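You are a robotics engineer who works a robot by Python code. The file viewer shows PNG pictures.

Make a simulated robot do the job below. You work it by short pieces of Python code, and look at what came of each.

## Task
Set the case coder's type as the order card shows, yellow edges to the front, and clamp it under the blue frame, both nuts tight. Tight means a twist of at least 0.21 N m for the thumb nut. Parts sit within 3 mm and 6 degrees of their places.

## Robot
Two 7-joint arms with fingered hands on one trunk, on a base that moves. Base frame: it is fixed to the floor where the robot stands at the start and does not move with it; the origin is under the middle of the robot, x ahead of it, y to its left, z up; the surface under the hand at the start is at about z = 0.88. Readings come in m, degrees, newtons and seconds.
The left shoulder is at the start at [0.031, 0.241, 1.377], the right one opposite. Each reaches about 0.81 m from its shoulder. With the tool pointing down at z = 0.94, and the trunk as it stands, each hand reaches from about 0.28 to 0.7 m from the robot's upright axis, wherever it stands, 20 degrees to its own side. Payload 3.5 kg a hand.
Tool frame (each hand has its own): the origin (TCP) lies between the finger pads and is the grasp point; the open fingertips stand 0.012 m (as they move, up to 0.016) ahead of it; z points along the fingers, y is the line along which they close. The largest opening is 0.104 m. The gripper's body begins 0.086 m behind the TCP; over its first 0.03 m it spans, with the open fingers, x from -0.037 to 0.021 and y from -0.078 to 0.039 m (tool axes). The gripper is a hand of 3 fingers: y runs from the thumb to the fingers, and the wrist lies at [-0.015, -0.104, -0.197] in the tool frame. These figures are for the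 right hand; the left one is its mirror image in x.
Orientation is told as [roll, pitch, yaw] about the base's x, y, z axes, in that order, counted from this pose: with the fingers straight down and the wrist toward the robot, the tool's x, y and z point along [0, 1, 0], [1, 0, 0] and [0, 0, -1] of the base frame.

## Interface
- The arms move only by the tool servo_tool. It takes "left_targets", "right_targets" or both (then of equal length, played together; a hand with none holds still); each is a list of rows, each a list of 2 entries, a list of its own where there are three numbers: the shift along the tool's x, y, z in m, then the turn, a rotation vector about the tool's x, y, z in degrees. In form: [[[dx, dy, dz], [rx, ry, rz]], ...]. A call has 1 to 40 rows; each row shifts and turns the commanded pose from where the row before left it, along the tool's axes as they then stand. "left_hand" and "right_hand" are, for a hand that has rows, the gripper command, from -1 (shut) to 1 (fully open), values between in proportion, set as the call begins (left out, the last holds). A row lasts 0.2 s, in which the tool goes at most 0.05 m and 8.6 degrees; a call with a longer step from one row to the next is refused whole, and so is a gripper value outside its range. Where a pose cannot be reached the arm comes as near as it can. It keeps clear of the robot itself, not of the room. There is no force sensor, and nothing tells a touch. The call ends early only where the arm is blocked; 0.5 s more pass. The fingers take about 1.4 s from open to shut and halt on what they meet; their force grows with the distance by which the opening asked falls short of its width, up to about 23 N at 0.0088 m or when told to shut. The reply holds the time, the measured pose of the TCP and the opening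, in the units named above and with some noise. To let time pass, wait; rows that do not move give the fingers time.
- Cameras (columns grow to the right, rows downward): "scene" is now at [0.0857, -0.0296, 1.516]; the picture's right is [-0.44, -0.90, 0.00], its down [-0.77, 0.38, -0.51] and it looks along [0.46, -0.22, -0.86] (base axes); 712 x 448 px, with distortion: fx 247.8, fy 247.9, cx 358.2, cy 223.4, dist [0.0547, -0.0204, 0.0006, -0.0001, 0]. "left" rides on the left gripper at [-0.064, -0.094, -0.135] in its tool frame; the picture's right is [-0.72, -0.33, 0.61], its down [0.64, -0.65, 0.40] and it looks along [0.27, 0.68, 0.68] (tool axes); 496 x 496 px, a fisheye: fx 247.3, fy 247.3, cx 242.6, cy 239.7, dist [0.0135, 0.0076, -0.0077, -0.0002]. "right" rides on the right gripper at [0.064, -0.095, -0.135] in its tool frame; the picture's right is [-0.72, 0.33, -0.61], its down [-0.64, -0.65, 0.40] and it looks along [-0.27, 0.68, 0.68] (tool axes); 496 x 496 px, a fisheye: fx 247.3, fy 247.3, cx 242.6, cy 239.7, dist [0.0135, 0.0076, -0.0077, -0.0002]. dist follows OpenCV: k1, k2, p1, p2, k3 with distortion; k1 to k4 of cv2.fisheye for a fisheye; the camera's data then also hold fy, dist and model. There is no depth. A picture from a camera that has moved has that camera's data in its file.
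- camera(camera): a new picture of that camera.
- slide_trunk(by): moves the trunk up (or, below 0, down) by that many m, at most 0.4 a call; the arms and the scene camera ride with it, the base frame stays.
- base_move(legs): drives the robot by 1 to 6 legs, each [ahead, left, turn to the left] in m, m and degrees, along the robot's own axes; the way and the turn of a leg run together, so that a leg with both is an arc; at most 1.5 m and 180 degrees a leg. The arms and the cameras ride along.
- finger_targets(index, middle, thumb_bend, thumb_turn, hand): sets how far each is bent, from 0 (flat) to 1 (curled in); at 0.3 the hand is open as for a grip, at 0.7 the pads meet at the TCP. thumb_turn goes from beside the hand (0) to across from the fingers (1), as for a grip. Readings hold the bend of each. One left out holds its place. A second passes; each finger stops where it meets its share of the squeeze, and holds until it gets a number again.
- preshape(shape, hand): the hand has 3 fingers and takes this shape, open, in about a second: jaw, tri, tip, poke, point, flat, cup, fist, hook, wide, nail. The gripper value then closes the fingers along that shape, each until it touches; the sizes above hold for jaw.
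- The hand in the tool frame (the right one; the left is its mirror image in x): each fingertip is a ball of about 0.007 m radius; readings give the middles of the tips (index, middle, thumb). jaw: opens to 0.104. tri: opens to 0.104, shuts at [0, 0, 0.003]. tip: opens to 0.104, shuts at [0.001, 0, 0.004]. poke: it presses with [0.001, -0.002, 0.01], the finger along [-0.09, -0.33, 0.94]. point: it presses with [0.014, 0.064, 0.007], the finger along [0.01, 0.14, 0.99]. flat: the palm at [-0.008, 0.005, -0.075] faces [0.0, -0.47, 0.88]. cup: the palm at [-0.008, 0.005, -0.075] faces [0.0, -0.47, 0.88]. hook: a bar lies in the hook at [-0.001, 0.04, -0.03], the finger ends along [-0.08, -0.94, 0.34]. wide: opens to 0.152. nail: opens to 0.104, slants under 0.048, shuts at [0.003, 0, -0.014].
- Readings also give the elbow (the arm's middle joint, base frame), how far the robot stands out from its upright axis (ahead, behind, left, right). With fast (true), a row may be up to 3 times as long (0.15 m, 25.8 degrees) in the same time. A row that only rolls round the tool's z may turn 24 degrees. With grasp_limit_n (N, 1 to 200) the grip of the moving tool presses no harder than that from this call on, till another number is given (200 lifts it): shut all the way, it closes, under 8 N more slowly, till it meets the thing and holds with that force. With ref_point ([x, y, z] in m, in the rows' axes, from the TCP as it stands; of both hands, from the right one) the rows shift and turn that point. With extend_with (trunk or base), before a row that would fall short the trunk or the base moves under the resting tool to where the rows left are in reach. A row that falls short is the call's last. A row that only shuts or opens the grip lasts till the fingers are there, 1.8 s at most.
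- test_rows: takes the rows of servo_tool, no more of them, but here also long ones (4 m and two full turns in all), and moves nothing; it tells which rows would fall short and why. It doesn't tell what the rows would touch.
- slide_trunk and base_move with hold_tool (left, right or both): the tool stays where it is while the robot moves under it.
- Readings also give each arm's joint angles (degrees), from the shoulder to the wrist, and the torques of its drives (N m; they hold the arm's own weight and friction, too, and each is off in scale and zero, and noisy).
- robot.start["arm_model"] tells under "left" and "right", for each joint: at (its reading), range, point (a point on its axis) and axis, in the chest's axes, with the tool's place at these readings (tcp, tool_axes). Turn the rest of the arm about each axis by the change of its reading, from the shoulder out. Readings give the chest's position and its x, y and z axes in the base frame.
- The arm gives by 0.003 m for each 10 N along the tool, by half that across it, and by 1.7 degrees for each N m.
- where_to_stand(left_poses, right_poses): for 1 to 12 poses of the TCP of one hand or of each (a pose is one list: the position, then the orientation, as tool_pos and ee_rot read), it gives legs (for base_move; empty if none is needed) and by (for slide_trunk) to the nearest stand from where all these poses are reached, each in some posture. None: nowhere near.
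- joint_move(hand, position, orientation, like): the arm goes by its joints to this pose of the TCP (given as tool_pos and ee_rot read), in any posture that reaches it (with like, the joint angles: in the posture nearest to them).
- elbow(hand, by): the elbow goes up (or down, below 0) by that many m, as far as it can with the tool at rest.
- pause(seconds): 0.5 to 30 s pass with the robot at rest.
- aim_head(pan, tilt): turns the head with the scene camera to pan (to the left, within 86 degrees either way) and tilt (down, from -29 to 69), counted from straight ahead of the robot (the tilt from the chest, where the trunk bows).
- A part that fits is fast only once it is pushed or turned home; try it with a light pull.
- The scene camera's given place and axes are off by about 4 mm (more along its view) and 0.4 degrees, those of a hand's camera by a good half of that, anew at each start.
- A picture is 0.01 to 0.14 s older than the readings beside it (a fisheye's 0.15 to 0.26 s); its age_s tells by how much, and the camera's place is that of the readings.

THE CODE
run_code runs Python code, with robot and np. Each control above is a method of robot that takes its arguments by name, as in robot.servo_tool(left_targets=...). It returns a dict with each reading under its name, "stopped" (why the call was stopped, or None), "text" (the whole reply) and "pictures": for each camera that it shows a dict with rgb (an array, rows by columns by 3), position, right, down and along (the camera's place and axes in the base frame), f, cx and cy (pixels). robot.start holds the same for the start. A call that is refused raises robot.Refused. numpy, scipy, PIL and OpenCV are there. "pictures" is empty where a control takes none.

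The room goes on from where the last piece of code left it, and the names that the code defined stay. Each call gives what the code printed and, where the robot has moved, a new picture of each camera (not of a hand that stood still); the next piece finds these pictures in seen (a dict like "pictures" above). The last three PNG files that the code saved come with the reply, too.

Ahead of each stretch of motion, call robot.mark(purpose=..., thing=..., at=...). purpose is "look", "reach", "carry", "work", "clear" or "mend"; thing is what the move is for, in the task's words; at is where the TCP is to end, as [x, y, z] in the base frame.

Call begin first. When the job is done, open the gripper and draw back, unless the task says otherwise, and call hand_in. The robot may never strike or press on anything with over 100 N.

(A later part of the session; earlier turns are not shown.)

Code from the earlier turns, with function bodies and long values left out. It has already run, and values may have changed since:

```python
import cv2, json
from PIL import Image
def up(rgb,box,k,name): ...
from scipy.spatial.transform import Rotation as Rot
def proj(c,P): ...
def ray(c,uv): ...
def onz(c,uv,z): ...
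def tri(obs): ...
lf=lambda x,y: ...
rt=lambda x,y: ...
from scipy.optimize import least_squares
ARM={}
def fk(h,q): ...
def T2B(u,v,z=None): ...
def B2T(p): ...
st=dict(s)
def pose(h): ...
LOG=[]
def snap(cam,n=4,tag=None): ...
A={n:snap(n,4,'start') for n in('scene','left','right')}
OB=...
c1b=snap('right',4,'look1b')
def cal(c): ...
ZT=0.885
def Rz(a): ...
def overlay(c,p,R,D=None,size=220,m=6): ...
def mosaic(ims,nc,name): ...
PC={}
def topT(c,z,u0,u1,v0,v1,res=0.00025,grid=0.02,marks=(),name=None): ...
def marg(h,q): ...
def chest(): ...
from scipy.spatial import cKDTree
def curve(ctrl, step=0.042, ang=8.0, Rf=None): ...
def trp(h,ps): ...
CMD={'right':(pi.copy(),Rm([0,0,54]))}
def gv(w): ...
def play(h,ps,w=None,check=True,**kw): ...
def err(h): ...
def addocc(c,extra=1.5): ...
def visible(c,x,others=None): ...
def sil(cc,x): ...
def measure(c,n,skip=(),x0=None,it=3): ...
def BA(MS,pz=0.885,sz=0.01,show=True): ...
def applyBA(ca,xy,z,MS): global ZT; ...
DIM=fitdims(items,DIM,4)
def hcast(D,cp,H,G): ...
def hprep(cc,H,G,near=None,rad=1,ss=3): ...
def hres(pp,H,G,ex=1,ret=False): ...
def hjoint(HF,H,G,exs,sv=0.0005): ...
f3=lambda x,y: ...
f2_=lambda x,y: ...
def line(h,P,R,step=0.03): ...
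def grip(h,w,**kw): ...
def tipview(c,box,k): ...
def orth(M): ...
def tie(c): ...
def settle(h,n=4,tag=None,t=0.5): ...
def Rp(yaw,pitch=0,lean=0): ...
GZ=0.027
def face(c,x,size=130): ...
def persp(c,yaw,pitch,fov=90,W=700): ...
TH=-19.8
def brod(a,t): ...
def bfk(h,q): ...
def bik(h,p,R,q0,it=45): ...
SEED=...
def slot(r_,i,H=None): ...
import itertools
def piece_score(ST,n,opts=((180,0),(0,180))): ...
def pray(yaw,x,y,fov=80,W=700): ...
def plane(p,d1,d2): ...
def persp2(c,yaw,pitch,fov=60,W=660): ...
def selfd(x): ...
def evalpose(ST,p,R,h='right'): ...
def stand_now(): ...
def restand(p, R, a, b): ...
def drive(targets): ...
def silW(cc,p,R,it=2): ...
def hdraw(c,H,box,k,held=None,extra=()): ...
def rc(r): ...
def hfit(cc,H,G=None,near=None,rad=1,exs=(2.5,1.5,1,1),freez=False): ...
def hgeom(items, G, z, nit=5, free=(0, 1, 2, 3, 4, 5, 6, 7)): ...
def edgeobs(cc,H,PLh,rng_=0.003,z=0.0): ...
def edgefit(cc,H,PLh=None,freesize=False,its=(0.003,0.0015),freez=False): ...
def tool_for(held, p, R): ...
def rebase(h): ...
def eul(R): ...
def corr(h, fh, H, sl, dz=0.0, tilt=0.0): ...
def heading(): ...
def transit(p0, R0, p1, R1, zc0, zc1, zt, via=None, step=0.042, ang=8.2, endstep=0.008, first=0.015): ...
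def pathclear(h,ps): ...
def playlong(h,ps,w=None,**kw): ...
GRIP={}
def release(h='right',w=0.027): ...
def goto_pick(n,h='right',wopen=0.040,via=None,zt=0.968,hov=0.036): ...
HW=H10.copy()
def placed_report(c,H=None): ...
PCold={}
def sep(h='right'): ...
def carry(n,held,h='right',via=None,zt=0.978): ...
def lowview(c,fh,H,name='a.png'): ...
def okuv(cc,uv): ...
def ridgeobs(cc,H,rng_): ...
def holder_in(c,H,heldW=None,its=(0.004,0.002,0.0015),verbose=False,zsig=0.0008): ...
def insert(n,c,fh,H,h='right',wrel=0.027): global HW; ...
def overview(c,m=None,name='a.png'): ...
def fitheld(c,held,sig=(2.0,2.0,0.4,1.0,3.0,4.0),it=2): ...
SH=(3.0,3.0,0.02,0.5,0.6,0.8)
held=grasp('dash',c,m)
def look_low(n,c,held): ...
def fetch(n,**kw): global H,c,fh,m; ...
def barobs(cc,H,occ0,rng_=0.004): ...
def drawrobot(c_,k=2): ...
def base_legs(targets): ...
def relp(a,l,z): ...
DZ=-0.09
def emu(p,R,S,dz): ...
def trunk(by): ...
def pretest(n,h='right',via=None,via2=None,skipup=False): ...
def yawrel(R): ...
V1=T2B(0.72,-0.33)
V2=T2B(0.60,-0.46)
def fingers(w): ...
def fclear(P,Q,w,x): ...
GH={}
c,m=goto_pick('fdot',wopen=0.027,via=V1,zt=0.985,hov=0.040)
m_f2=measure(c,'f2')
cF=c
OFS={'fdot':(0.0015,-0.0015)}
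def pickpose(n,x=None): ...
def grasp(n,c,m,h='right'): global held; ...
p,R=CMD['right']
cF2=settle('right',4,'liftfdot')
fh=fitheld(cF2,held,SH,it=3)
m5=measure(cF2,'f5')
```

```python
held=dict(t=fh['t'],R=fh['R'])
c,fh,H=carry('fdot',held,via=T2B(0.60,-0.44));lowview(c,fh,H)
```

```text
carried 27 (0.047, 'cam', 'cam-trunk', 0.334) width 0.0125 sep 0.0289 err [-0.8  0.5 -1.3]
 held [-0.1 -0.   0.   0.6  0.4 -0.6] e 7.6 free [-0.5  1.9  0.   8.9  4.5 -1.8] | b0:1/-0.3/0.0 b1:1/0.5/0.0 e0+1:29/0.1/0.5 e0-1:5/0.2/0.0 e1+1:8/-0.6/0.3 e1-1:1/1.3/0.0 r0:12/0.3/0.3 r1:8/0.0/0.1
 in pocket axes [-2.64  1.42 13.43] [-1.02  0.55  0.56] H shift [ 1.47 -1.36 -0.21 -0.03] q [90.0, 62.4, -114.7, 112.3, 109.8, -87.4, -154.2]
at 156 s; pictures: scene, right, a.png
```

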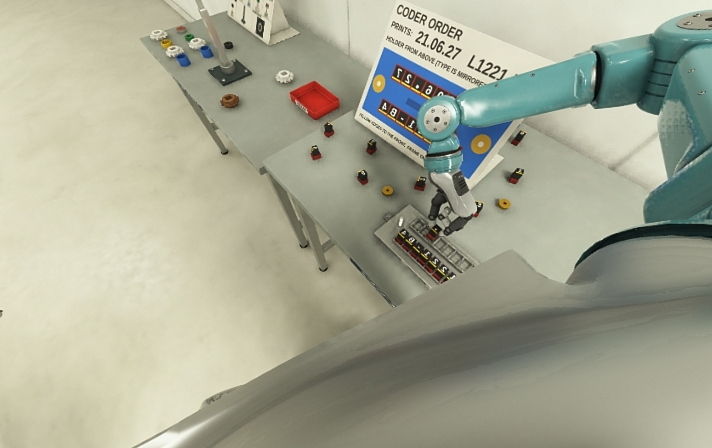

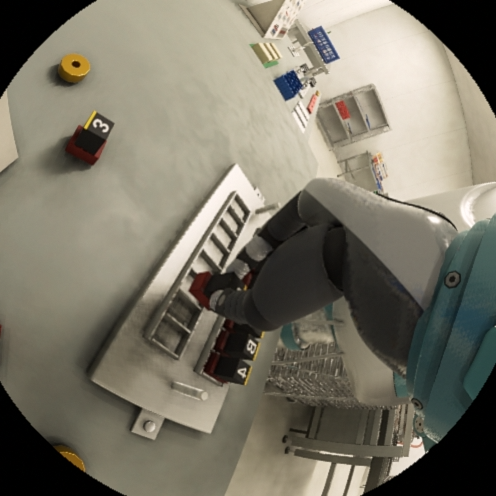

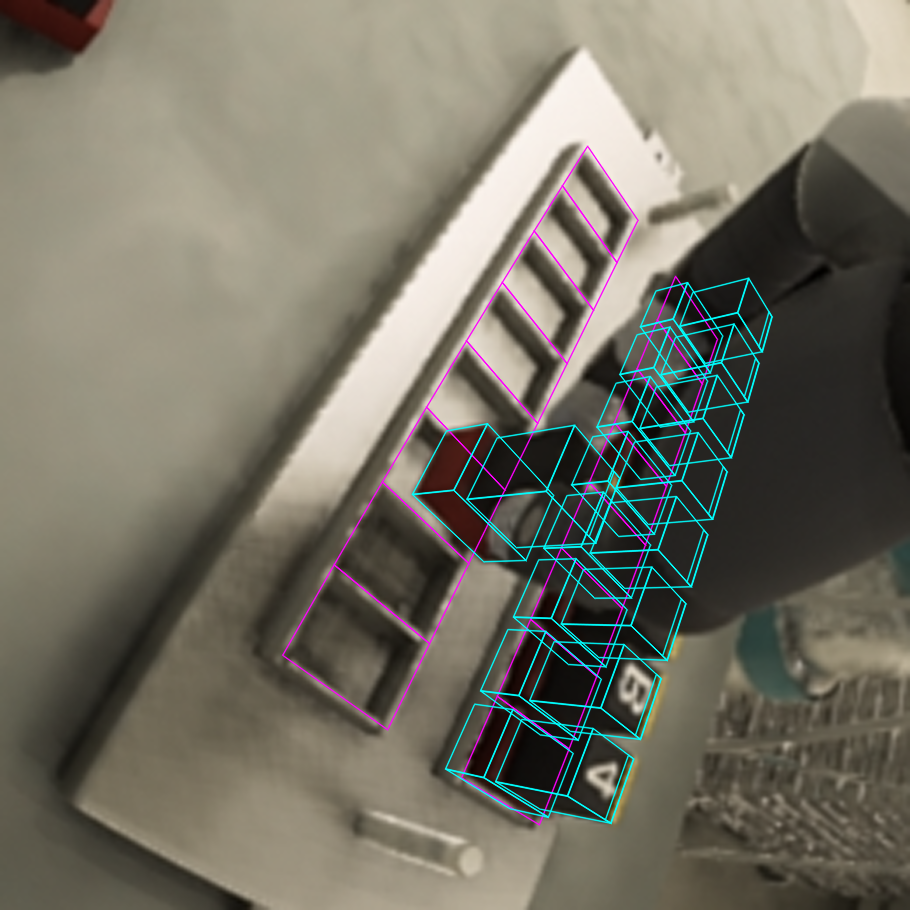

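```python
insert('fdot',c,fh,H,wrel=0.026)
C1,C2_=cal(cF),cal(cF2)
a1=lambda x,y:(C1,(225+x/14-.5,75+y/14-.5));a2=lambda x,y:(C2_,(120+x/4.5-.5,50+y/4.5-.5))
for n,(p1,p2) in dict(hA=((270,305),(550,190)),hB=((505,750),(612,322)),hC=((590,630),(650,292))).items():
    print(n,B2T(onz(*a1(*p1),ZT+0.007)).round(3),B2T(onz(*a2(*p2),ZT+0.007)).round(3))
cl_=snap('left',4,'leftF');cl_['tp'],cl_['tR']=pose('left')
print([ (c_['tag'],c_['cam']) for c_ in LOG if c_['cam']=='left'])
mosaic([topT(C_,ZT+0.005,0.66,0.89,-0.20,0.30,res=0.0004) for C_ in(C1,C2_)],1,'a.png')
```

```text
inserted: shift in hand px [0.5  0.25] 0.82 err [ 1.2  0.8 -0.7]
hA [0.745 0.196 0.892] [0.746 0.186 0.892]
hB [0.804 0.147 0.892] [0.806 0.146 0.892]
hC [0.815 0.201 0.892] [0.826 0.209 0.892]
[('start', 'left'), ('leftF', 'left')]
at 159 s; pictures: scene, right, a.png
```

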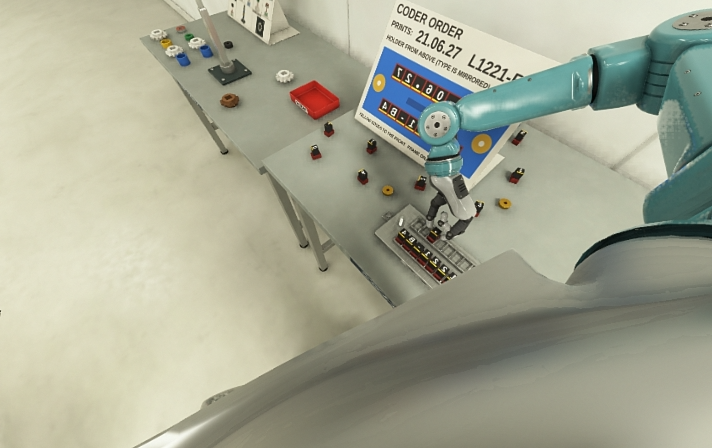

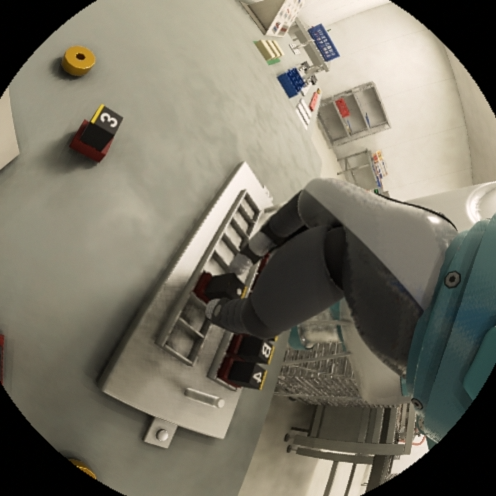

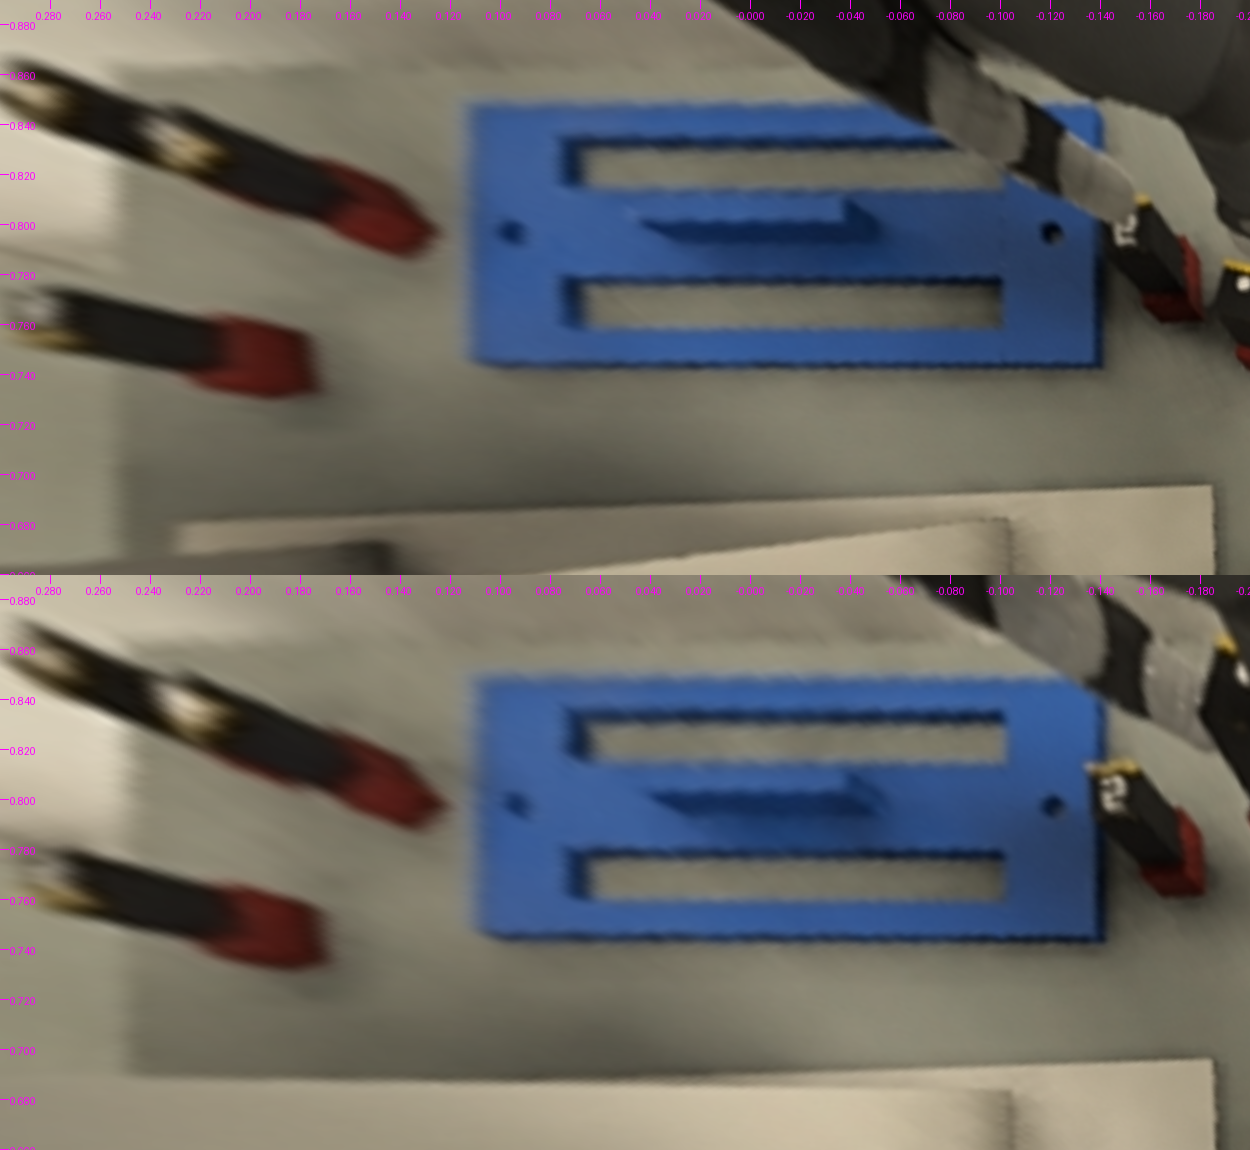

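```python
def onv(cc,uv,v):
    d=ray(cc,uv)[0];n=np.r_[T2B(0,1),0];p=np.asarray(cc['position']);return B2T(p+d*(v-n@p)/(n@d))
def onu(cc,uv,u):
    d=ray(cc,uv)[0];n=np.r_[T2B(1,0),0];p=np.asarray(cc['position']);return B2T(p+d*(u-n@p)/(n@d))
cAt=[c_ for c_ in LOG if c_['tag']=='atF'][0];CA=cal(cAt)
print('strut edge',[onv(C1,(x/2.4,y/2.4),-0.103).round(3) for x,y in[(376,407),(440,275),(490,170),(545,65),(585,0)]])
print('strut edge',[onv(CA,(x/2.4,y/2.4),-0.103).round(3) for x,y in[(776,418),(782,402)]])
P,e=tri([(CA,(1040/2.4,371/2.4)),(cal(c1b),np.array([o_[2] for o_ in OB if o_[0]=='TR' and o_[1]==3][0])),(cal(A['right']),rt(719,471)[1])]);print('card top right',B2T(P).round(3),e)
print('card bottom right',B2T(onz(CA,(384/2.4,467/2.4),ZT+.003)).round(3),'top left',B2T(tri([(cal(A['left']),lf(20,425)[1]),(cal(A['right']),rt(340,0)[1])])[0]).round(3))
print('wall foot',[B2T(onz(C1,(x/2.4,y/2.4),0.1)).round(3) for x,y in[(562,1147)]])
up(cF['rgb'],(225,145,275,215),16,'a.png');up(cF2['rgb'],(220,135,270,205),16,'b.png')
cq=[c_ for c_ in LOG if c_['tag']=='atfdot'][0];up(cq['rgb'],(150,60,330,300),5,'c.png')
```

```text
strut edge [array([ 0.683, -0.103,  0.893]), array([ 0.664, -0.103,  0.963]), array([ 0.651, -0.103,  1.003]), array([ 0.639, -0.103,  1.037]), array([ 0.632, -0.103,  1.057])]
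strut edge [array([ 0.651, -0.103,  1.018]), array([ 0.646, -0.103,  1.027])]
card top right [ 0.658 -0.184  1.148] [array([-0.5, -1.3]), array([-0.5,  1.2]), array([ 0.7, -0.5])]
card bottom right [ 0.508 -0.188  0.888] top left [0.641 0.234 1.148]
wall foot [array([ 1.778, -0.818,  0.1  ])]
at 159 s; pictures: a.png, b.png, c.png
```

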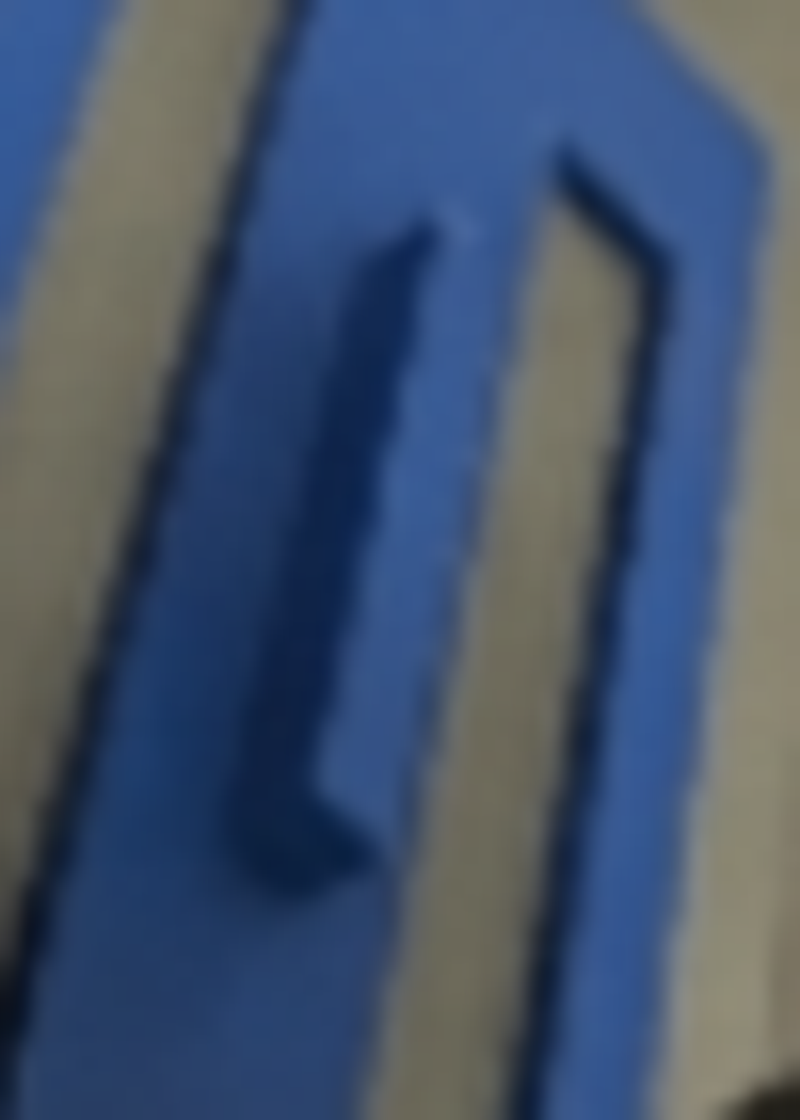

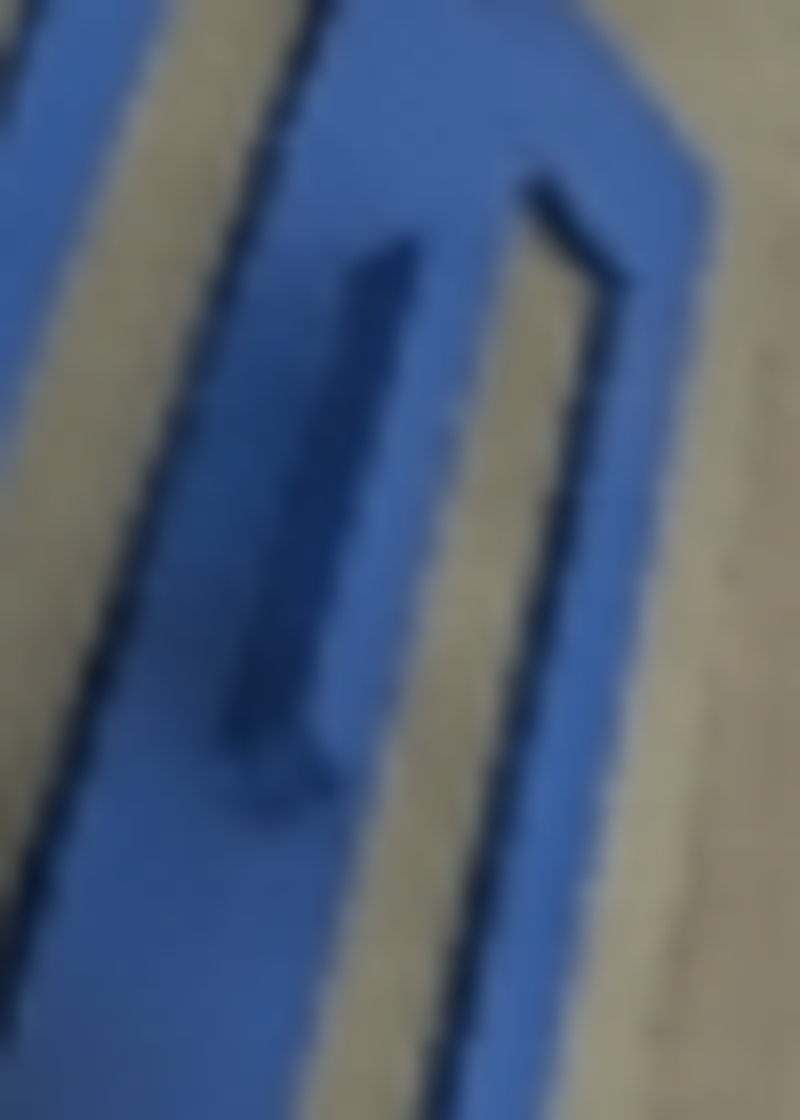

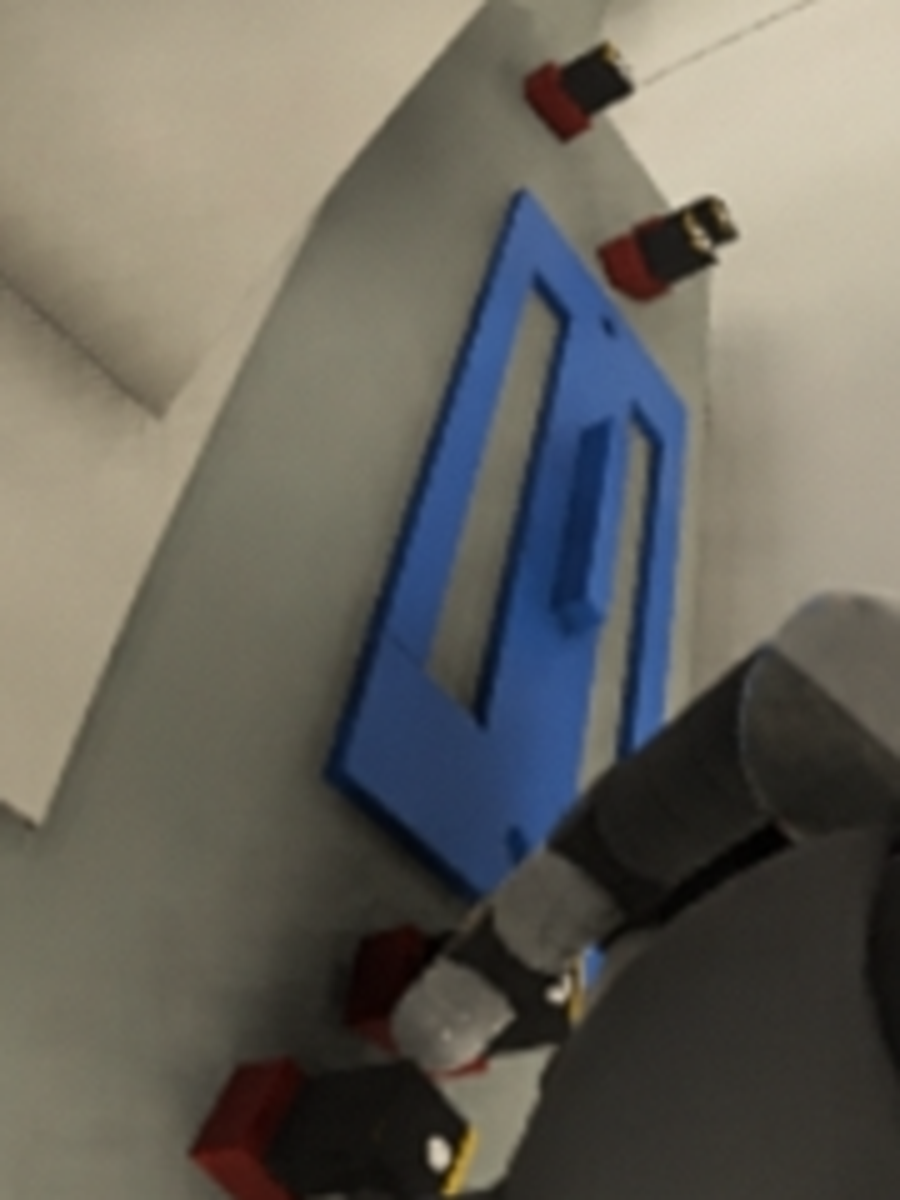

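```python
k1=lambda x,y:(225+x/16-.5,145+y/16-.5);CQ=cal(cq);k3=lambda x,y:(150+x/5-.5,60+y/5-.5)
pb=B2T(onz(C1,k1(232,835),ZT+0.005));print('front foot',pb.round(4))
print([onv(C1,k1(*p_),pb[1]).round(4) for p_ in[(315,785),(385,865),(295,905)]]);print('far top',onu(C1,k1(440,215),pb[0]).round(4))
pb=B2T(onz(CQ,k3(553,610),ZT+0.005));print(pb.round(4),[onv(CQ,k3(*p_),pb[1]).round(4) for p_ in[(578,592),(603,620),(578,638)]],onu(CQ,k3(612,417),pb[0]).round(4))
print('plate',[B2T(onz(CQ,k3(*p_),z_)).round(4) for p_,z_ in[((325,775),ZT),((340,768),ZT+.005),((340,768),ZT+.004),((340,768),ZT+.006)]])
# card model anew
pts=[]
for v in np.linspace(-0.187,0.234,50):
    du=-(v+0.187)*0.038
    for a in np.linspace(0,1,38): pts.append([0.508+du+0.150*a,v,0.888+0.26*a])
for v in(-0.103,0.147):
    du=-(v+0.187)*0.038
    for z_ in np.arange(0.89,1.10,0.007):
        for u in np.arange(0.508+du+(z_-0.888)*0.577,0.688+du-(z_-0.893)*0.31+0.003,0.006): pts.append([u,v,z_])
        pts.append([0.688+du-(z_-0.893)*0.31,v,z_])
pts=np.array(pts);CARD=np.c_[T2B(pts[:,0],pts[:,1]).T,pts[:,2]];CT=cKDTree(CARD)
FC=T2B(0.797,-0.014)
S_now=np.r_[stand_now(),DZ]
for lean in(40,50,60,70):
  for dyaw,pit in((0,0),(15,0),(0,-10),(0,10)):
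    Q=Rz(TH+dyaw)@Rot.from_euler('x',lean,degrees=True).as_matrix()@Rp(0,pit);P=np.r_[FC,0.8985]-Q@[0,0,0.0035]
    ST=np.array([S_now]+list(itertools.product([-0.012],np.arange(-0.6,-0.24,0.05),[55,65,75,85,95],[-0.09,-0.12])));sc_,q,inf=evalpose(ST,P,Q);i=sc_.argmax()
    print(lean,dyaw,pit,'wrist',B2T(P+Q@[-0.015,-0.104,-0.197]).round(3),'cam',B2T(P+Q@[0.068,-0.105,-0.145]).round(3),'now',sc_[0].round(),inf[0].round(3),'best',sc_[i].round(),ST[i].round(2),inf[i].round(3))
```

```text
front foot [ 0.7943 -0.0491  0.8904]
[array([ 0.7939, -0.0491,  0.9001]), array([ 0.8041, -0.0491,  0.8988]), array([ 0.8035, -0.0491,  0.8891])]
far top [0.7943 0.0307 0.8993]
[ 0.7949 -0.0509  0.8904] [array([ 0.7926, -0.0509,  0.8992]), array([ 0.8033, -0.0509,  0.8996]), array([ 0.8058, -0.0509,  0.8906])] [0.7949 0.027  0.8997]
plate [array([ 0.7463, -0.1382,  0.8854]), array([ 0.7452, -0.1392,  0.8904]), array([ 0.746 , -0.1382,  0.8894]), array([ 0.7444, -0.1401,  0.8914])]
40 0 0 wrist [ 0.693 -0.154  1.042] cam [ 0.692 -0.057  1.056] now -99.0 [-7.449  0.257 -0.026] best -4.0 [-0.01 -0.3  75.   -0.12] [39.687  0.299 -0.008]
40 15 0 wrist [ 0.733 -0.177  1.042] cam [ 0.707 -0.083  1.056] now -99.0 [-5.608  0.262 -0.012] best -1.0 [-0.01 -0.3  75.   -0.12] [20.608  0.291 -0.003]
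40 0 -10 wrist [ 0.66  -0.141  1.026] cam [ 0.668 -0.044  1.04 ] now -99.0 [-3.533  0.251 -0.033] best -10.0 [-0.01 -0.35 85.   -0.12] [47.148  0.286 -0.02 ]
40 0 10 wrist [ 0.729 -0.164  1.054] cam [ 0.719 -0.068  1.068] now -99.0 [ 0.896  0.263 -0.027] best -5.0 [-0.01 -0.35 85.   -0.12] [23.412  0.304 -0.01 ]
50 0 0 wrist [ 0.693 -0.177  1.016] cam [ 0.692 -0.084  1.046] now -99.0 [-0.086  0.262 -0.015] best 4.0 [-0.01 -0.35 85.   -0.12] [37.056  0.304  0.008]
50 15 0 wrist [ 0.739 -0.199  1.016] cam [ 0.714 -0.109  1.046] now -99.0 [-12.      0.252  -0.008] best 3.0 [-0.01 -0.3  85.   -0.12] [20.341  0.312  0.007]
50 0 -10 wrist [ 0.66  -0.161  1.002] cam [ 0.668 -0.068  1.033] now -99.0 [-4.691  0.248 -0.025] best -4.0 [-0.01 -0.35 85.   -0.12] [45.369  0.266 -0.008]
50 0 10 wrist [ 0.729 -0.189  1.026] cam [ 0.719 -0.096  1.056] now -99.0 [ 6.399  0.26  -0.001] best -0.0 [-0.01 -0.35 85.   -0.12] [20.003  0.315 -0.001]
60 0 0 wrist [ 0.693 -0.195  0.986] cam [ 0.692 -0.109  1.032] now -99.0 [-0.756  0.259 -0.002] best 8.0 [-0.01 -0.35 75.   -0.12] [20.811  0.282  0.016]
60 15 0 wrist [ 0.743 -0.216  0.986] cam [ 0.72  -0.133  1.032] now -99.0 [3.    0.273 0.017] best 1.0 [-0.01 -0.25 85.   -0.12] [5.481 0.287 0.001]
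60 0 -10 wrist [ 0.66  -0.177  0.975] cam [ 0.668 -0.091  1.021] now -99.0 [-2.97   0.243 -0.013] best -2.0 [-0.01 -0.4  85.   -0.09] [18.497  0.243 -0.003]
60 0 10 wrist [ 0.729 -0.208  0.993] cam [ 0.719 -0.122  1.04 ] now -99.0 [3.    0.27  0.003] best 7.0 [-0.01 -0.35 85.   -0.12] [8.305 0.294 0.014]
70 0 0 wrist [ 0.693 -0.208  0.953] cam [ 0.692 -0.13   1.013] now -99.0 [8.597 0.252 0.013] best 1.0 [-0.01 -0.35 75.   -0.12] [1.85  0.259 0.002]
70 15 0 wrist [ 0.747 -0.228  0.953] cam [ 0.726 -0.154  1.013] now -99.0 [-12.      0.255   0.025] best -99.0 [-0.02 -0.4  74.5  -0.09] [-12.      0.255   0.025]
70 0 -10 wrist [ 0.66  -0.188  0.946] cam [ 0.668 -0.111  1.006] now -99.0 [-6.933  0.243 -0.023] best -4.0 [-0.01 -0.45 95.   -0.12] [15.46   0.243 -0.009]
70 0 10 wrist [ 0.729 -0.222  0.958] cam [ 0.719 -0.145  1.019] now -99.0 [-12.      0.253   0.019] best -0.0 [-0.01 -0.25 85.   -0.12] [ 1.952  0.275 -0.   ]
at 159 s; pictures: none, as the robot has not moved
```

```python
sc3=snap('scene',4);cs=cal(sc3);c_,Cx=chest();P,Q,pts_,axs_=fk('right',st['right_joint angles']);P=Cx@P+c_;Q=Cx@Q;pts_=pts_@Cx.T+c_
k=3.6;box=np.array([380,20]);im=cv2.resize(sc3['rgb'][20:270,380:712],None,fx=k,fy=k,interpolation=cv2.INTER_CUBIC)
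def circ(im,cc,W,r_,col):
    d=W-cc['position'];a=np.cross(d,[0,0,1.]);a/=np.linalg.norm(a);b=np.cross(d,a);b/=np.linalg.norm(b);t=np.linspace(0,6.283,40)[:,None]
    uv=proj(cc,W+r_*(a*np.cos(t)+b*np.sin(t)));cv2.polylines(im,[((uv+.5-box)*k).astype(np.int32)],True,col,1,cv2.LINE_AA)
for t in np.linspace(0,1,6): circ(im,cs,pts_[3]+(pts_[5]-pts_[3])*t,0.04,(255,0,255))
for v,r_ in[([-.013,-.075,-.16],.035),([-.01,-.04,-.115],.03),([-.005,.0,-.085],.028),([0.068,-0.105,-0.145],0.022)]: circ(im,cs,P+Q@v,r_,(255,255,0))
Image.fromarray(im).save('a.png');print(Q.T@(pts_[5]-P),Q.T@(pts_[6]-P))
```

```text
[-0.01513045 -0.10446615 -0.19725709] [-0.01512038 -0.0713512  -0.15328305]
at 159 s; pictures: a.png
```

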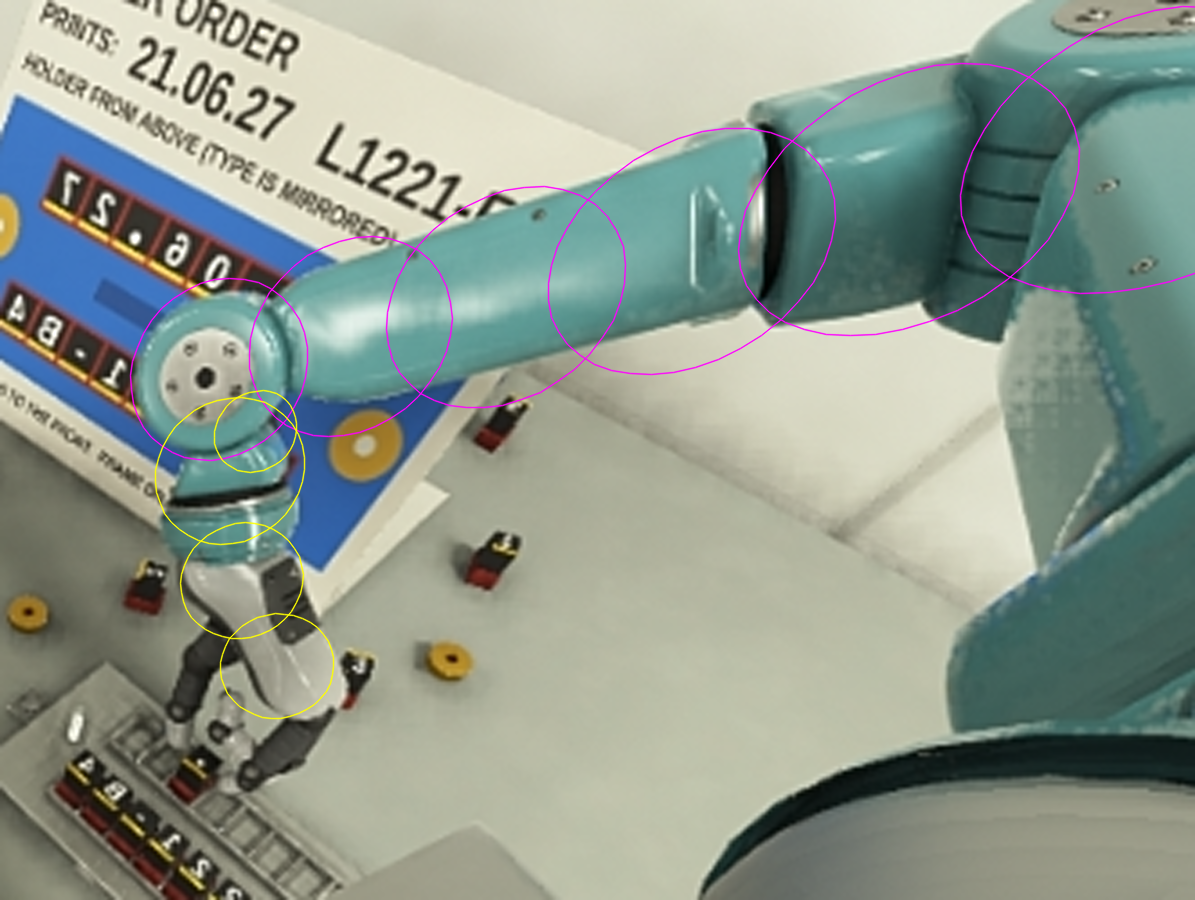

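```python
HS=[([-.013,-.075,-.16],.036),([-.01,-.04,-.115],.032),([-.005,.0,-.085],.028),([-.003,.03,-.06],.02),([0.068,-0.105,-0.145],0.026)]
FR=[0.05,0.045,0.04,0.036,0.035,0.035,0.035,0.035,0.043]
def chest_at(ST):
    b=T2B(ST[:,0],ST[:,1]).T;Rb=Rot.from_euler('z',(ST[:,2]+TH)[:,None],degrees=True).as_matrix();pit=1.8-26*ST[:,3]
    return np.c_[b,1.3785+1.04*ST[:,3]]+Rb[:,:,0]*(0.011-0.172*ST[:,3])[:,None],Rb@Rot.from_euler('y',pit[:,None],degrees=True).as_matrix()
def evalpose(ST,p,R,h='right',q0=None):
    N=len(ST);c,Cx=chest_at(ST);sx=np.array([1 if h=='right' else -1,1,1])
    pc=(Cx.transpose(0,2,1)@(p-c)[...,None])[...,0];Rc=Cx.transpose(0,2,1)@R
    if q0 is None:
        yw=np.degrees(np.arctan2(Rc[:,1,1],Rc[:,0,1]))*sx[0];yw=np.where(yw<-140,yw+360,yw);ks=sorted(SEED);q0=np.stack([np.interp(yw,ks,[SEED[k][j] for k in ks]) for j in range(7)],1)
        if h=='left': q0=q0*MIR
    q,ok,P,Q,pts=bik(h,pc,Rc,q0);lo,hi=ARM[h]['rng'].T;mg=np.minimum(q-lo,hi-q);mg[:,3]=np.minimum(q[:,3]-12,hi[3]-q[:,3]);mg=mg.min(1)
    S=[(pts[:,3]+(pts[:,5]-pts[:,3])*t,r_) for t,r_ in zip(np.linspace(0,1,9),FR)]+[(P+Q@(np.array(v)*sx),r_) for v,r_ in HS]
    sc=np.full(N,9.);cc=np.full(N,9.)
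    for x,r_ in S:
        sc=np.minimum(sc,selfd(x)-r_);w=(Cx@x[...,None])[...,0]+c;cc=np.minimum(cc,np.minimum(CT.query(w)[0],w[:,2]-0.887)-r_)
    return np.where(ok,np.minimum(mg,np.minimum(sc,cc)*500),-99),q,np.c_[mg,sc,cc]
def spheres(h,q,ch=None):
    c,Cx=ch or chest();P,Q,pts,_=fk(h,q);P=Cx@P+c;Q=Cx@Q;pts=pts@Cx.T+c;sx=np.array([1 if h=='right' else -1,1,1])
    S=[(pts[1]+(pts[3]-pts[1])*t,0.06,'upper') for t in np.linspace(0,1,5)]+[(pts[3]+(pts[5]-pts[3])*t,r_,'fore%d'%i) for i,(t,r_) in enumerate(zip(np.linspace(0,1,9),FR))]
    S+=[(P+Q@(np.array(v)*sx),r_,'hand%d'%i) for i,(v,r_) in enumerate(HS)]+[(P+Q@(np.array(v)*sx),r_,'fing') for v,r_ in[([0,0.04,-0.035],0.012),([0,0.03,-0.008],0.012),([0,-0.038,-0.05],0.015),([0,-0.03,-0.01],0.012)]]
    return S
def Rlean(lean,pit=0,dyaw=0): return Rz(TH+dyaw)@Rot.from_euler('x',lean,degrees=True).as_matrix()@Rp(0,pit)
FC=T2B(0.7985,-0.012);res=[]
ST=np.array([S_now]+list(itertools.product([-0.012],np.arange(-0.5,-0.24,0.025),[65,70,75,80,85,90,95],[-0.09,-0.115])))
for lean in(45,50,55,60,65):
  for pit in(-5,0,5):
    Q=Rlean(lean,pit);P=np.r_[FC,0.8985]-Q@[0,0,0.0035]
    a=[evalpose(ST,P+[0,0,dz],Q) for dz in(0,0.05)];sc_=np.minimum(a[0][0],a[1][0]);i=sc_.argmax()
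    print(lean,pit,'now',sc_[0].round(),'best',sc_[i].round(),ST[i].round(3),a[0][2][i].round(3),a[1][2][i].round(3),a[0][1][i].round())
```

```text
45 -5 now -8.0 best -4.0 [-0.012 -0.375 80.    -0.115] [41.8    0.287  0.001] [51.441  0.302 -0.008] [ 17.  62. -15.  54.  26. -20. 105.]
45 0 now -99.0 best -0.0 [-0.012 -0.35  75.    -0.115] [37.55   0.293  0.009] [47.552  0.303 -0.001] [ 29.  63. -32.  50.  52. -16.  84.]
45 5 now -99.0 best 3.0 [-0.012 -0.35  75.    -0.115] [30.513  0.294  0.014] [41.632  0.305  0.007] [ 34.  62. -34.  43.  83. -18.  52.]
50 -5 now -4.0 best 1.0 [-0.012 -0.4   80.    -0.115] [34.973  0.279  0.009] [46.378  0.292  0.002] [ 23.  58. -18.  47.  24. -15. 106.]
50 0 now -99.0 best 5.0 [-0.012 -0.375 75.    -0.115] [30.226  0.291  0.018] [42.396  0.298  0.01 ] [ 39.  61. -47.  42.  59.  -8.  85.]
50 5 now -99.0 best 9.0 [-0.012 -0.375 75.    -0.115] [21.463  0.284  0.021] [36.013  0.3    0.017] [ 39.  56. -34.  33. 100. -16.  32.]
55 -5 now -99.0 best 6.0 [-0.012 -0.4   80.    -0.115] [33.104  0.273  0.015] [45.565  0.287  0.012] [ 22.  56. -14.  45.  19.  -9. 110.]
55 0 now -99.0 best 10.0 [-0.012 -0.375 75.    -0.115] [27.975  0.291  0.025] [41.478  0.3    0.02 ] [ 41.  61. -55.  40.  49.   0. 104.]
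55 5 now -99.0 best 11.0 [-0.012 -0.325 70.    -0.115] [25.613  0.297  0.023] [39.58   0.302  0.027] [  61.   62. -100.   38.   53.   13.  125.]
60 -5 now -99.0 best 5.0 [-0.012 -0.25  80.    -0.115] [43.407  0.269  0.01 ] [31.279  0.284  0.011] [-23.  55.  21.  63.  11.   1. 123.]
60 0 now -99.0 best 10.0 [-0.012 -0.35  65.    -0.115] [10.492  0.264  0.021] [32.636  0.286  0.026] [ 60.  46. -88.  22.  48.  13. 121.]
60 5 now -99.0 best 10.0 [-0.012 -0.4   80.    -0.115] [10.048  0.287  0.019] [32.226  0.313  0.033] [ 47.  59. -77.  22.  36.  19. 137.]
65 -5 now -99.0 best 4.0 [-0.012 -0.4   90.    -0.09 ] [20.256  0.254  0.008] [39.751  0.266  0.02 ] [  7.  49.  19.  32. -16.  11. 133.]
65 0 now -99.0 best 8.0 [-0.012 -0.275 65.    -0.09 ] [11.406  0.26   0.016] [35.474  0.287  0.028] [ 41.  49. -51.  23.  21.  22. 126.]
65 5 now -99.0 best 7.0 [-0.012 -0.4   85.    -0.115] [8.672 0.282 0.014] [32.821  0.308  0.043] [ 26.  59. -32.  21.  10.  23. 141.]
at 159 s; pictures: none, as the robot has not moved
```

```python
from scipy.special import ndtr
FG=np.array([0.052,0.126,0.005,0.0278,0.010,0.0875,0.108,0.004]) # half depth, half length, thickness, window centre, window half depth, window half length, hole place, hole radius
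def fsd(a,b,G):
    o_=np.minimum(G[0]-np.abs(a),G[1]-np.abs(b));w=np.maximum(np.abs(np.abs(a)-G[3])-G[4],np.abs(b)-G[5]);hl=np.hypot(a,np.abs(b)-G[6])-G[7]
    return np.minimum(np.minimum(o_,w),hl)
def fprep(cc,p,R,G,m=0.012):
    a,b=np.meshgrid(np.linspace(-1,1,7)*(G[0]+m),np.linspace(-1,1,15)*(G[1]+m));uv=proj(cc,np.stack([a,b,0*a],-1).reshape(-1,3)@R.T+p);uv=uv[uv[:,0]>-900]
    x0,y0=np.clip(np.floor(uv.min(0)-6),0,494).astype(int);x1,y1=np.clip(np.ceil(uv.max(0)+6),1,496).astype(int);Y,X=np.mgrid[y0:y1,x0:x1]
    D=ray(cc,np.stack([X,Y],-1)).reshape(X.shape+(3,));I=cc['rgb'][y0:y1,x0:x1].astype(float);w=(np.hypot(X-cc['cx'],Y-cc['cy'])<260)&~cc['occ'][y0:y1,x0:x1]
    pp=dict(D=D,I=I[...,2]-1.0*I[...,0],w=w,cp=np.asarray(cc['position']),box=(x0,y0,x1,y1));sd,a,b=fslice(pp,p,R,G,G[2]/2);pp['a'],pp['b']=a/.05,b/.12
    hm=np.zeros(w.shape,bool)
    for z_ in np.linspace(G[2],G[2]+.011,5): _,a_,b_=fslice(pp,p,R,G,z_);hm|=(np.abs(a_)<.008)&(np.abs(b_)<.044)
    pp['w']=w&(np.abs(sd)<9)&~hm&(np.abs(a)<G[0]+m)&(np.abs(b)<G[1]+m)&(I[...,0]<1.5*I[...,1]+8);return pp
def fslice(pp,p,R,G,z_):
    d=pp['D']@R;o_=R.T@(pp['cp']-p);t=(z_-o_[2])/np.minimum(d[...,2],-1e-3);a=o_[0]+d[...,0]*t;b=o_[1]+d[...,1]*t
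    sd=fsd(a,b,G);e=2e-5;ga=(fsd(a+e,b,G)-sd)/e;gb=(fsd(a,b+e,G)-sd)/e;ay,ax=np.gradient(a);by,bx=np.gradient(b)
    return sd/(np.hypot(ga*ax+gb*bx,ga*ay+gb*by)+1e-7),a,b
def fres(pp,p,R,G,sig):
    sds=[fslice(pp,p,R,G,z_)[0][pp['w']] for z_ in(G[2],G[2]/2,0)];tp_=ndtr(sds[0]/sig);sl=ndtr(np.max(sds,0)/sig);a,b=pp['a'][pp['w']],pp['b'][pp['w']]
    B=np.stack([tp_,tp_*a,tp_*b,tp_*b*b,sl-tp_,(sl-tp_)*b,1-sl,(1-sl)*b],1);y=pp['I'][pp['w']];pr=np.array([85,0,0,0,40,0,-20,0.]);lam=np.array([1,1,1,1,20,20,1,1.])
    r=B@(pr+np.linalg.solve(B.T@B+np.diag(lam),B.T@(y-B@pr)))-y;return r/(1+(r/8)**2)**.25
def ffit(cc,p,R,free=(0,1,5),G=None,sigs=(3,1.6,0.9,0.9),gfree=(),prior=None):
    G=(FG if G is None else G).copy();p=np.array(p,float);nf=len(free);tot=np.zeros(6)
    for sg in sigs:
        pp=fprep(cc,p,R,G)
        def app(x):
            d=np.zeros(6);d[list(free)]=x[:nf];GG=G.copy();GG[list(gfree)]+=x[nf:]*1e-3;return p+R@d[:3]*1e-3,R@Rot.from_rotvec(np.radians(d[3:]*0.5)).as_matrix(),GG,d
        def f(x):
            P,Q,GG,d=app(x);r=fres(pp,P,Q,GG,sg);return r if prior is None else np.r_[r,(tot+d)*[1,1,1,.5,.5,.5]/np.array(prior)*20]
        o_=least_squares(f,np.zeros(nf+len(gfree)),diff_step=None,max_nfev=8,jac=lambda x:np.stack([(f(x+e*.05)-f(x-e*.05))/.1 for e in np.eye(len(x))],1));p,R,G,d=app(o_.x);tot+=d
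    return p,R,G,np.sqrt(np.mean(o_.fun**2))
def fdraw(cc,p,R,G=None,box=(0,0,496,496),k=2):
    G=FG if G is None else G;box=np.array(box);im=cv2.resize(cc['rgb'][box[1]:box[3],box[0]:box[2]],None,fx=k,fy=k,interpolation=cv2.INTER_CUBIC)
    def rect(a0,ha,hb,z_):
        c4=np.array([[a0+ha,hb,z_],[a0+ha,-hb,z_],[a0-ha,-hb,z_],[a0-ha,hb,z_],[a0+ha,hb,z_]]);return np.vstack([np.linspace(u,v,20) for u,v in zip(c4[:-1],c4[1:])])
    t=np.linspace(0,6.283,20)
    for W in[rect(0,G[0],G[1],G[2]),rect(G[3],G[4],G[5],G[2]),rect(-G[3],G[4],G[5],G[2]),rect(0,.005,.04,G[2]+.01)]+[np.c_[G[7]*np.cos(t),sg*G[6]+G[7]*np.sin(t),0*t+G[2]] for sg in(1,-1)]:
        uv=proj(cc,W@R.T+p);uv=uv[uv[:,0]>-900];cv2.polylines(im,[(((uv+.5-box[:2])*k-.5)*16).astype(np.int32)],False,(255,255,0),1,cv2.LINE_AA,4)
    return im
ims=[]
for cx_ in(cF,cF2):
    cc=cal(cx_);cc['occ']=cc['occ']|silW(cc,PC['f5'][:3],Rz(PC['f5'][3]),2)
    p_,R_,G_,e=ffit(cc,np.r_[T2B(0.797,-0.014),ZT],Rz(TH),gfree=(0,1,2,3,4,5,6,7),sigs=(1.5,0.9,0.9));print(B2T(p_).round(4),eul(R_)[2]-TH,(G_*1e3).round(1),e);ims.append(fdraw(cc,p_,R_,G_,(180,100,290,280),5))
mosaic(ims,2,'a.png')
```

```text
[ 0.7966 -0.0137  0.8854] -0.16999999999999815 [ 51.8 125.    5.5  27.7  10.3  87.5 107.1   3.8] 4.882346234900115
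[ 0.7974 -0.0149  0.8854] -0.2799999999999976 [ 51.5 124.    5.3  27.6  10.   86.9 107.1   3.2] 5.613594916142871
at 159 s; pictures: a.png
```

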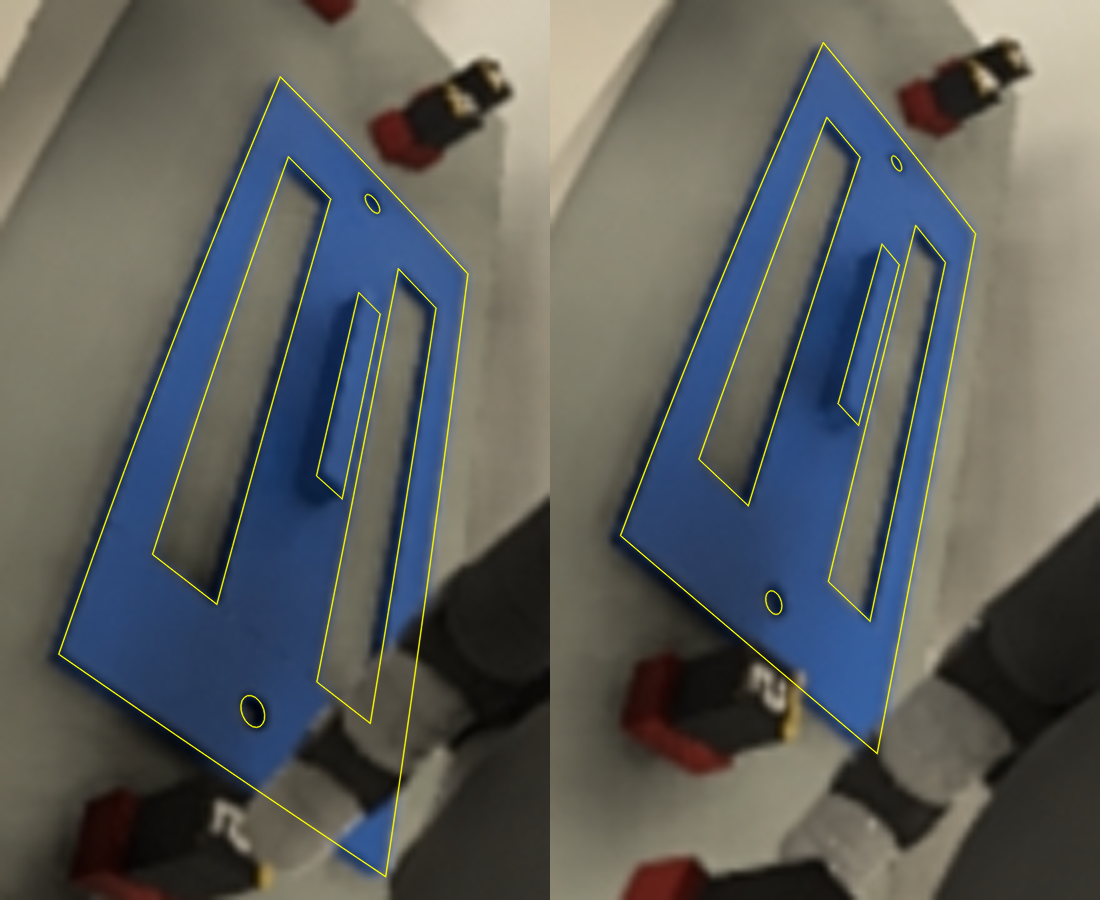

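```python
FG=np.array([0.0518,0.125,0.0053,0.0277,0.0102,0.0875,0.1072,0.0038]);FP=np.r_[T2B(0.797,-0.014),ZT];FRot=Rz(TH-0.2)
sn=stand_now()
for S in([*sn,-0.115],[*sn,-0.125],[-0.012,-0.365,75,-0.115],[-0.010,-0.36,77,-0.11]):
  for lean,pit in((52,0),(55,0),(55,3),(58,0)):
    Q=Rlean(lean,pit);P=np.r_[FP[:2],0.8985]-Q@[0,0,0.0035];a=[evalpose(np.array([S]),P+[0,0,dz],Q) for dz in(0,0.05)]
    print(np.round(S,3),lean,pit,a[0][0].round(),a[0][2].round(3),a[1][2].round(3),a[0][1].round())
def emu(p,R,S):
    c0,C0=chest();c1,C1_=chest_at(np.array([S]));M=C0@C1_[0].T;return M@(p-c1[0])+c0,M@R
SG=[-0.010,-0.36,77,-0.11];QF=Rlean(55,0);PF=np.r_[FP[:2],0.8985]-QF@[0,0,0.0035];stage=T2B(0.72,-0.34,1.0)
p,R=CMD['right'];ps=transit(p,R,stage,QF,0.957,0,1.02,via=T2B(0.5,-0.42),endstep=0.03);print(len(ps),pathclear('right',ps))
way=[T2B(0.79,-0.22,0.955),T2B(0.797,-0.12,0.945),PF+[0,0,0.025],PF,PF+[0,0,0.05],T2B(0.797,-0.17,0.95),T2B(0.77,-0.36,0.95),T2B(0.55,-0.54,0.95),T2B(0.36,-0.56,0.94),T2B(0.36,-0.56,0.9)]
print(trp('right',ps[1::2]+[emu(w_,QF,SG) for w_ in way]))
```

```text
[-0.016 -0.398 74.5   -0.115] 52 0 [7.] [[19.239  0.288  0.015]] [[35.291  0.292  0.014]] [[ 62.  57. -98.  31.  75.   4. 102.]]
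[-0.016 -0.398 74.5   -0.115] 55 0 [10.] [[17.219  0.285  0.02 ]] [[34.697  0.294  0.019]] [[ 57.  56. -86.  29.  59.   6. 111.]]
[-0.016 -0.398 74.5   -0.115] 55 3 [7.] [[7.297 0.278 0.016]] [[30.466  0.295  0.024]] [[  62.   52. -108.   19.   49.   15.  139.]]
[-0.016 -0.398 74.5   -0.115] 58 0 [11.] [[14.226  0.28   0.023]] [[33.765  0.296  0.025]] [[ 53.  54. -77.  26.  48.   9. 118.]]
[-0.016 -0.398 74.5   -0.125] 52 0 [11.] [[24.715  0.288  0.021]] [[38.189  0.294  0.016]] [[ 47.  58. -56.  37.  74.  -6.  74.]]
[-0.016 -0.398 74.5   -0.125] 55 0 [12.] [[23.302  0.29   0.025]] [[37.725  0.296  0.021]] [[ 53.  59. -75.  35.  64.   2.  99.]]
[-0.016 -0.398 74.5   -0.125] 55 3 [11.] [[16.989  0.29   0.022]] [[33.779  0.298  0.026]] [[  65.   57. -106.   29.   56.   11.  128.]]
[-0.016 -0.398 74.5   -0.125] 58 0 [11.] [[21.29   0.287  0.023]] [[36.956  0.298  0.027]] [[ 50.  58. -69.  33.  51.   5. 110.]]
[-0.012 -0.365 75.    -0.115] 52 0 [11.] [[33.44   0.294  0.023]] [[45.141  0.302  0.016]] [[ 35.  63. -45.  45.  50.  -5.  97.]]
[-0.012 -0.365 75.    -0.115] 55 0 [12.] [[32.023  0.292  0.025]] [[44.469  0.302  0.022]] [[ 34.  62. -46.  44.  44.  -1. 105.]]
[-0.012 -0.365 75.    -0.115] 55 3 [12.] [[27.508  0.299  0.025]] [[40.995  0.312  0.024]] [[ 50.  65. -80.  40.  55.   8. 114.]]
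[-0.012 -0.365 75.    -0.115] 58 0 [11.] [[30.19   0.288  0.023]] [[43.539  0.301  0.027]] [[ 32.  61. -43.  42.  38.   2. 111.]]
[-0.01 -0.36 77.   -0.11] 52 0 [11.] [[35.879  0.294  0.023]] [[47.315  0.307  0.015]] [[ 26.  65. -37.  48.  42.  -5. 105.]]
[-0.01 -0.36 77.   -0.11] 55 0 [12.] [[34.409  0.291  0.025]] [[46.559  0.304  0.021]] [[ 24.  63. -35.  46.  37.  -1. 110.]]
[-0.01 -0.36 77.   -0.11] 55 3 [12.] [[30.186  0.302  0.025]] [[43.199  0.316  0.024]] [[ 38.  67. -63.  42.  47.   6. 116.]]
[-0.01 -0.36 77.   -0.11] 58 0 [11.] [[32.553  0.286  0.023]] [[45.554  0.301  0.026]] [[ 23.  62. -32.  45.  32.   2. 115.]]
36 (0.104, 'hand4', 'cam-trunk', 0.337)
right hand would fall short: row 21, 22, 23, 24, 26, 27, 28 (row 21: joint 1, 3 at its end (1 is at the shoulder); short by 0.096 m and 0.0 degrees; another posture of the arm reaches the last pose; with extend_with the robot looks for a place from which the rows are in reach)
at 159 s; pictures: scene
```

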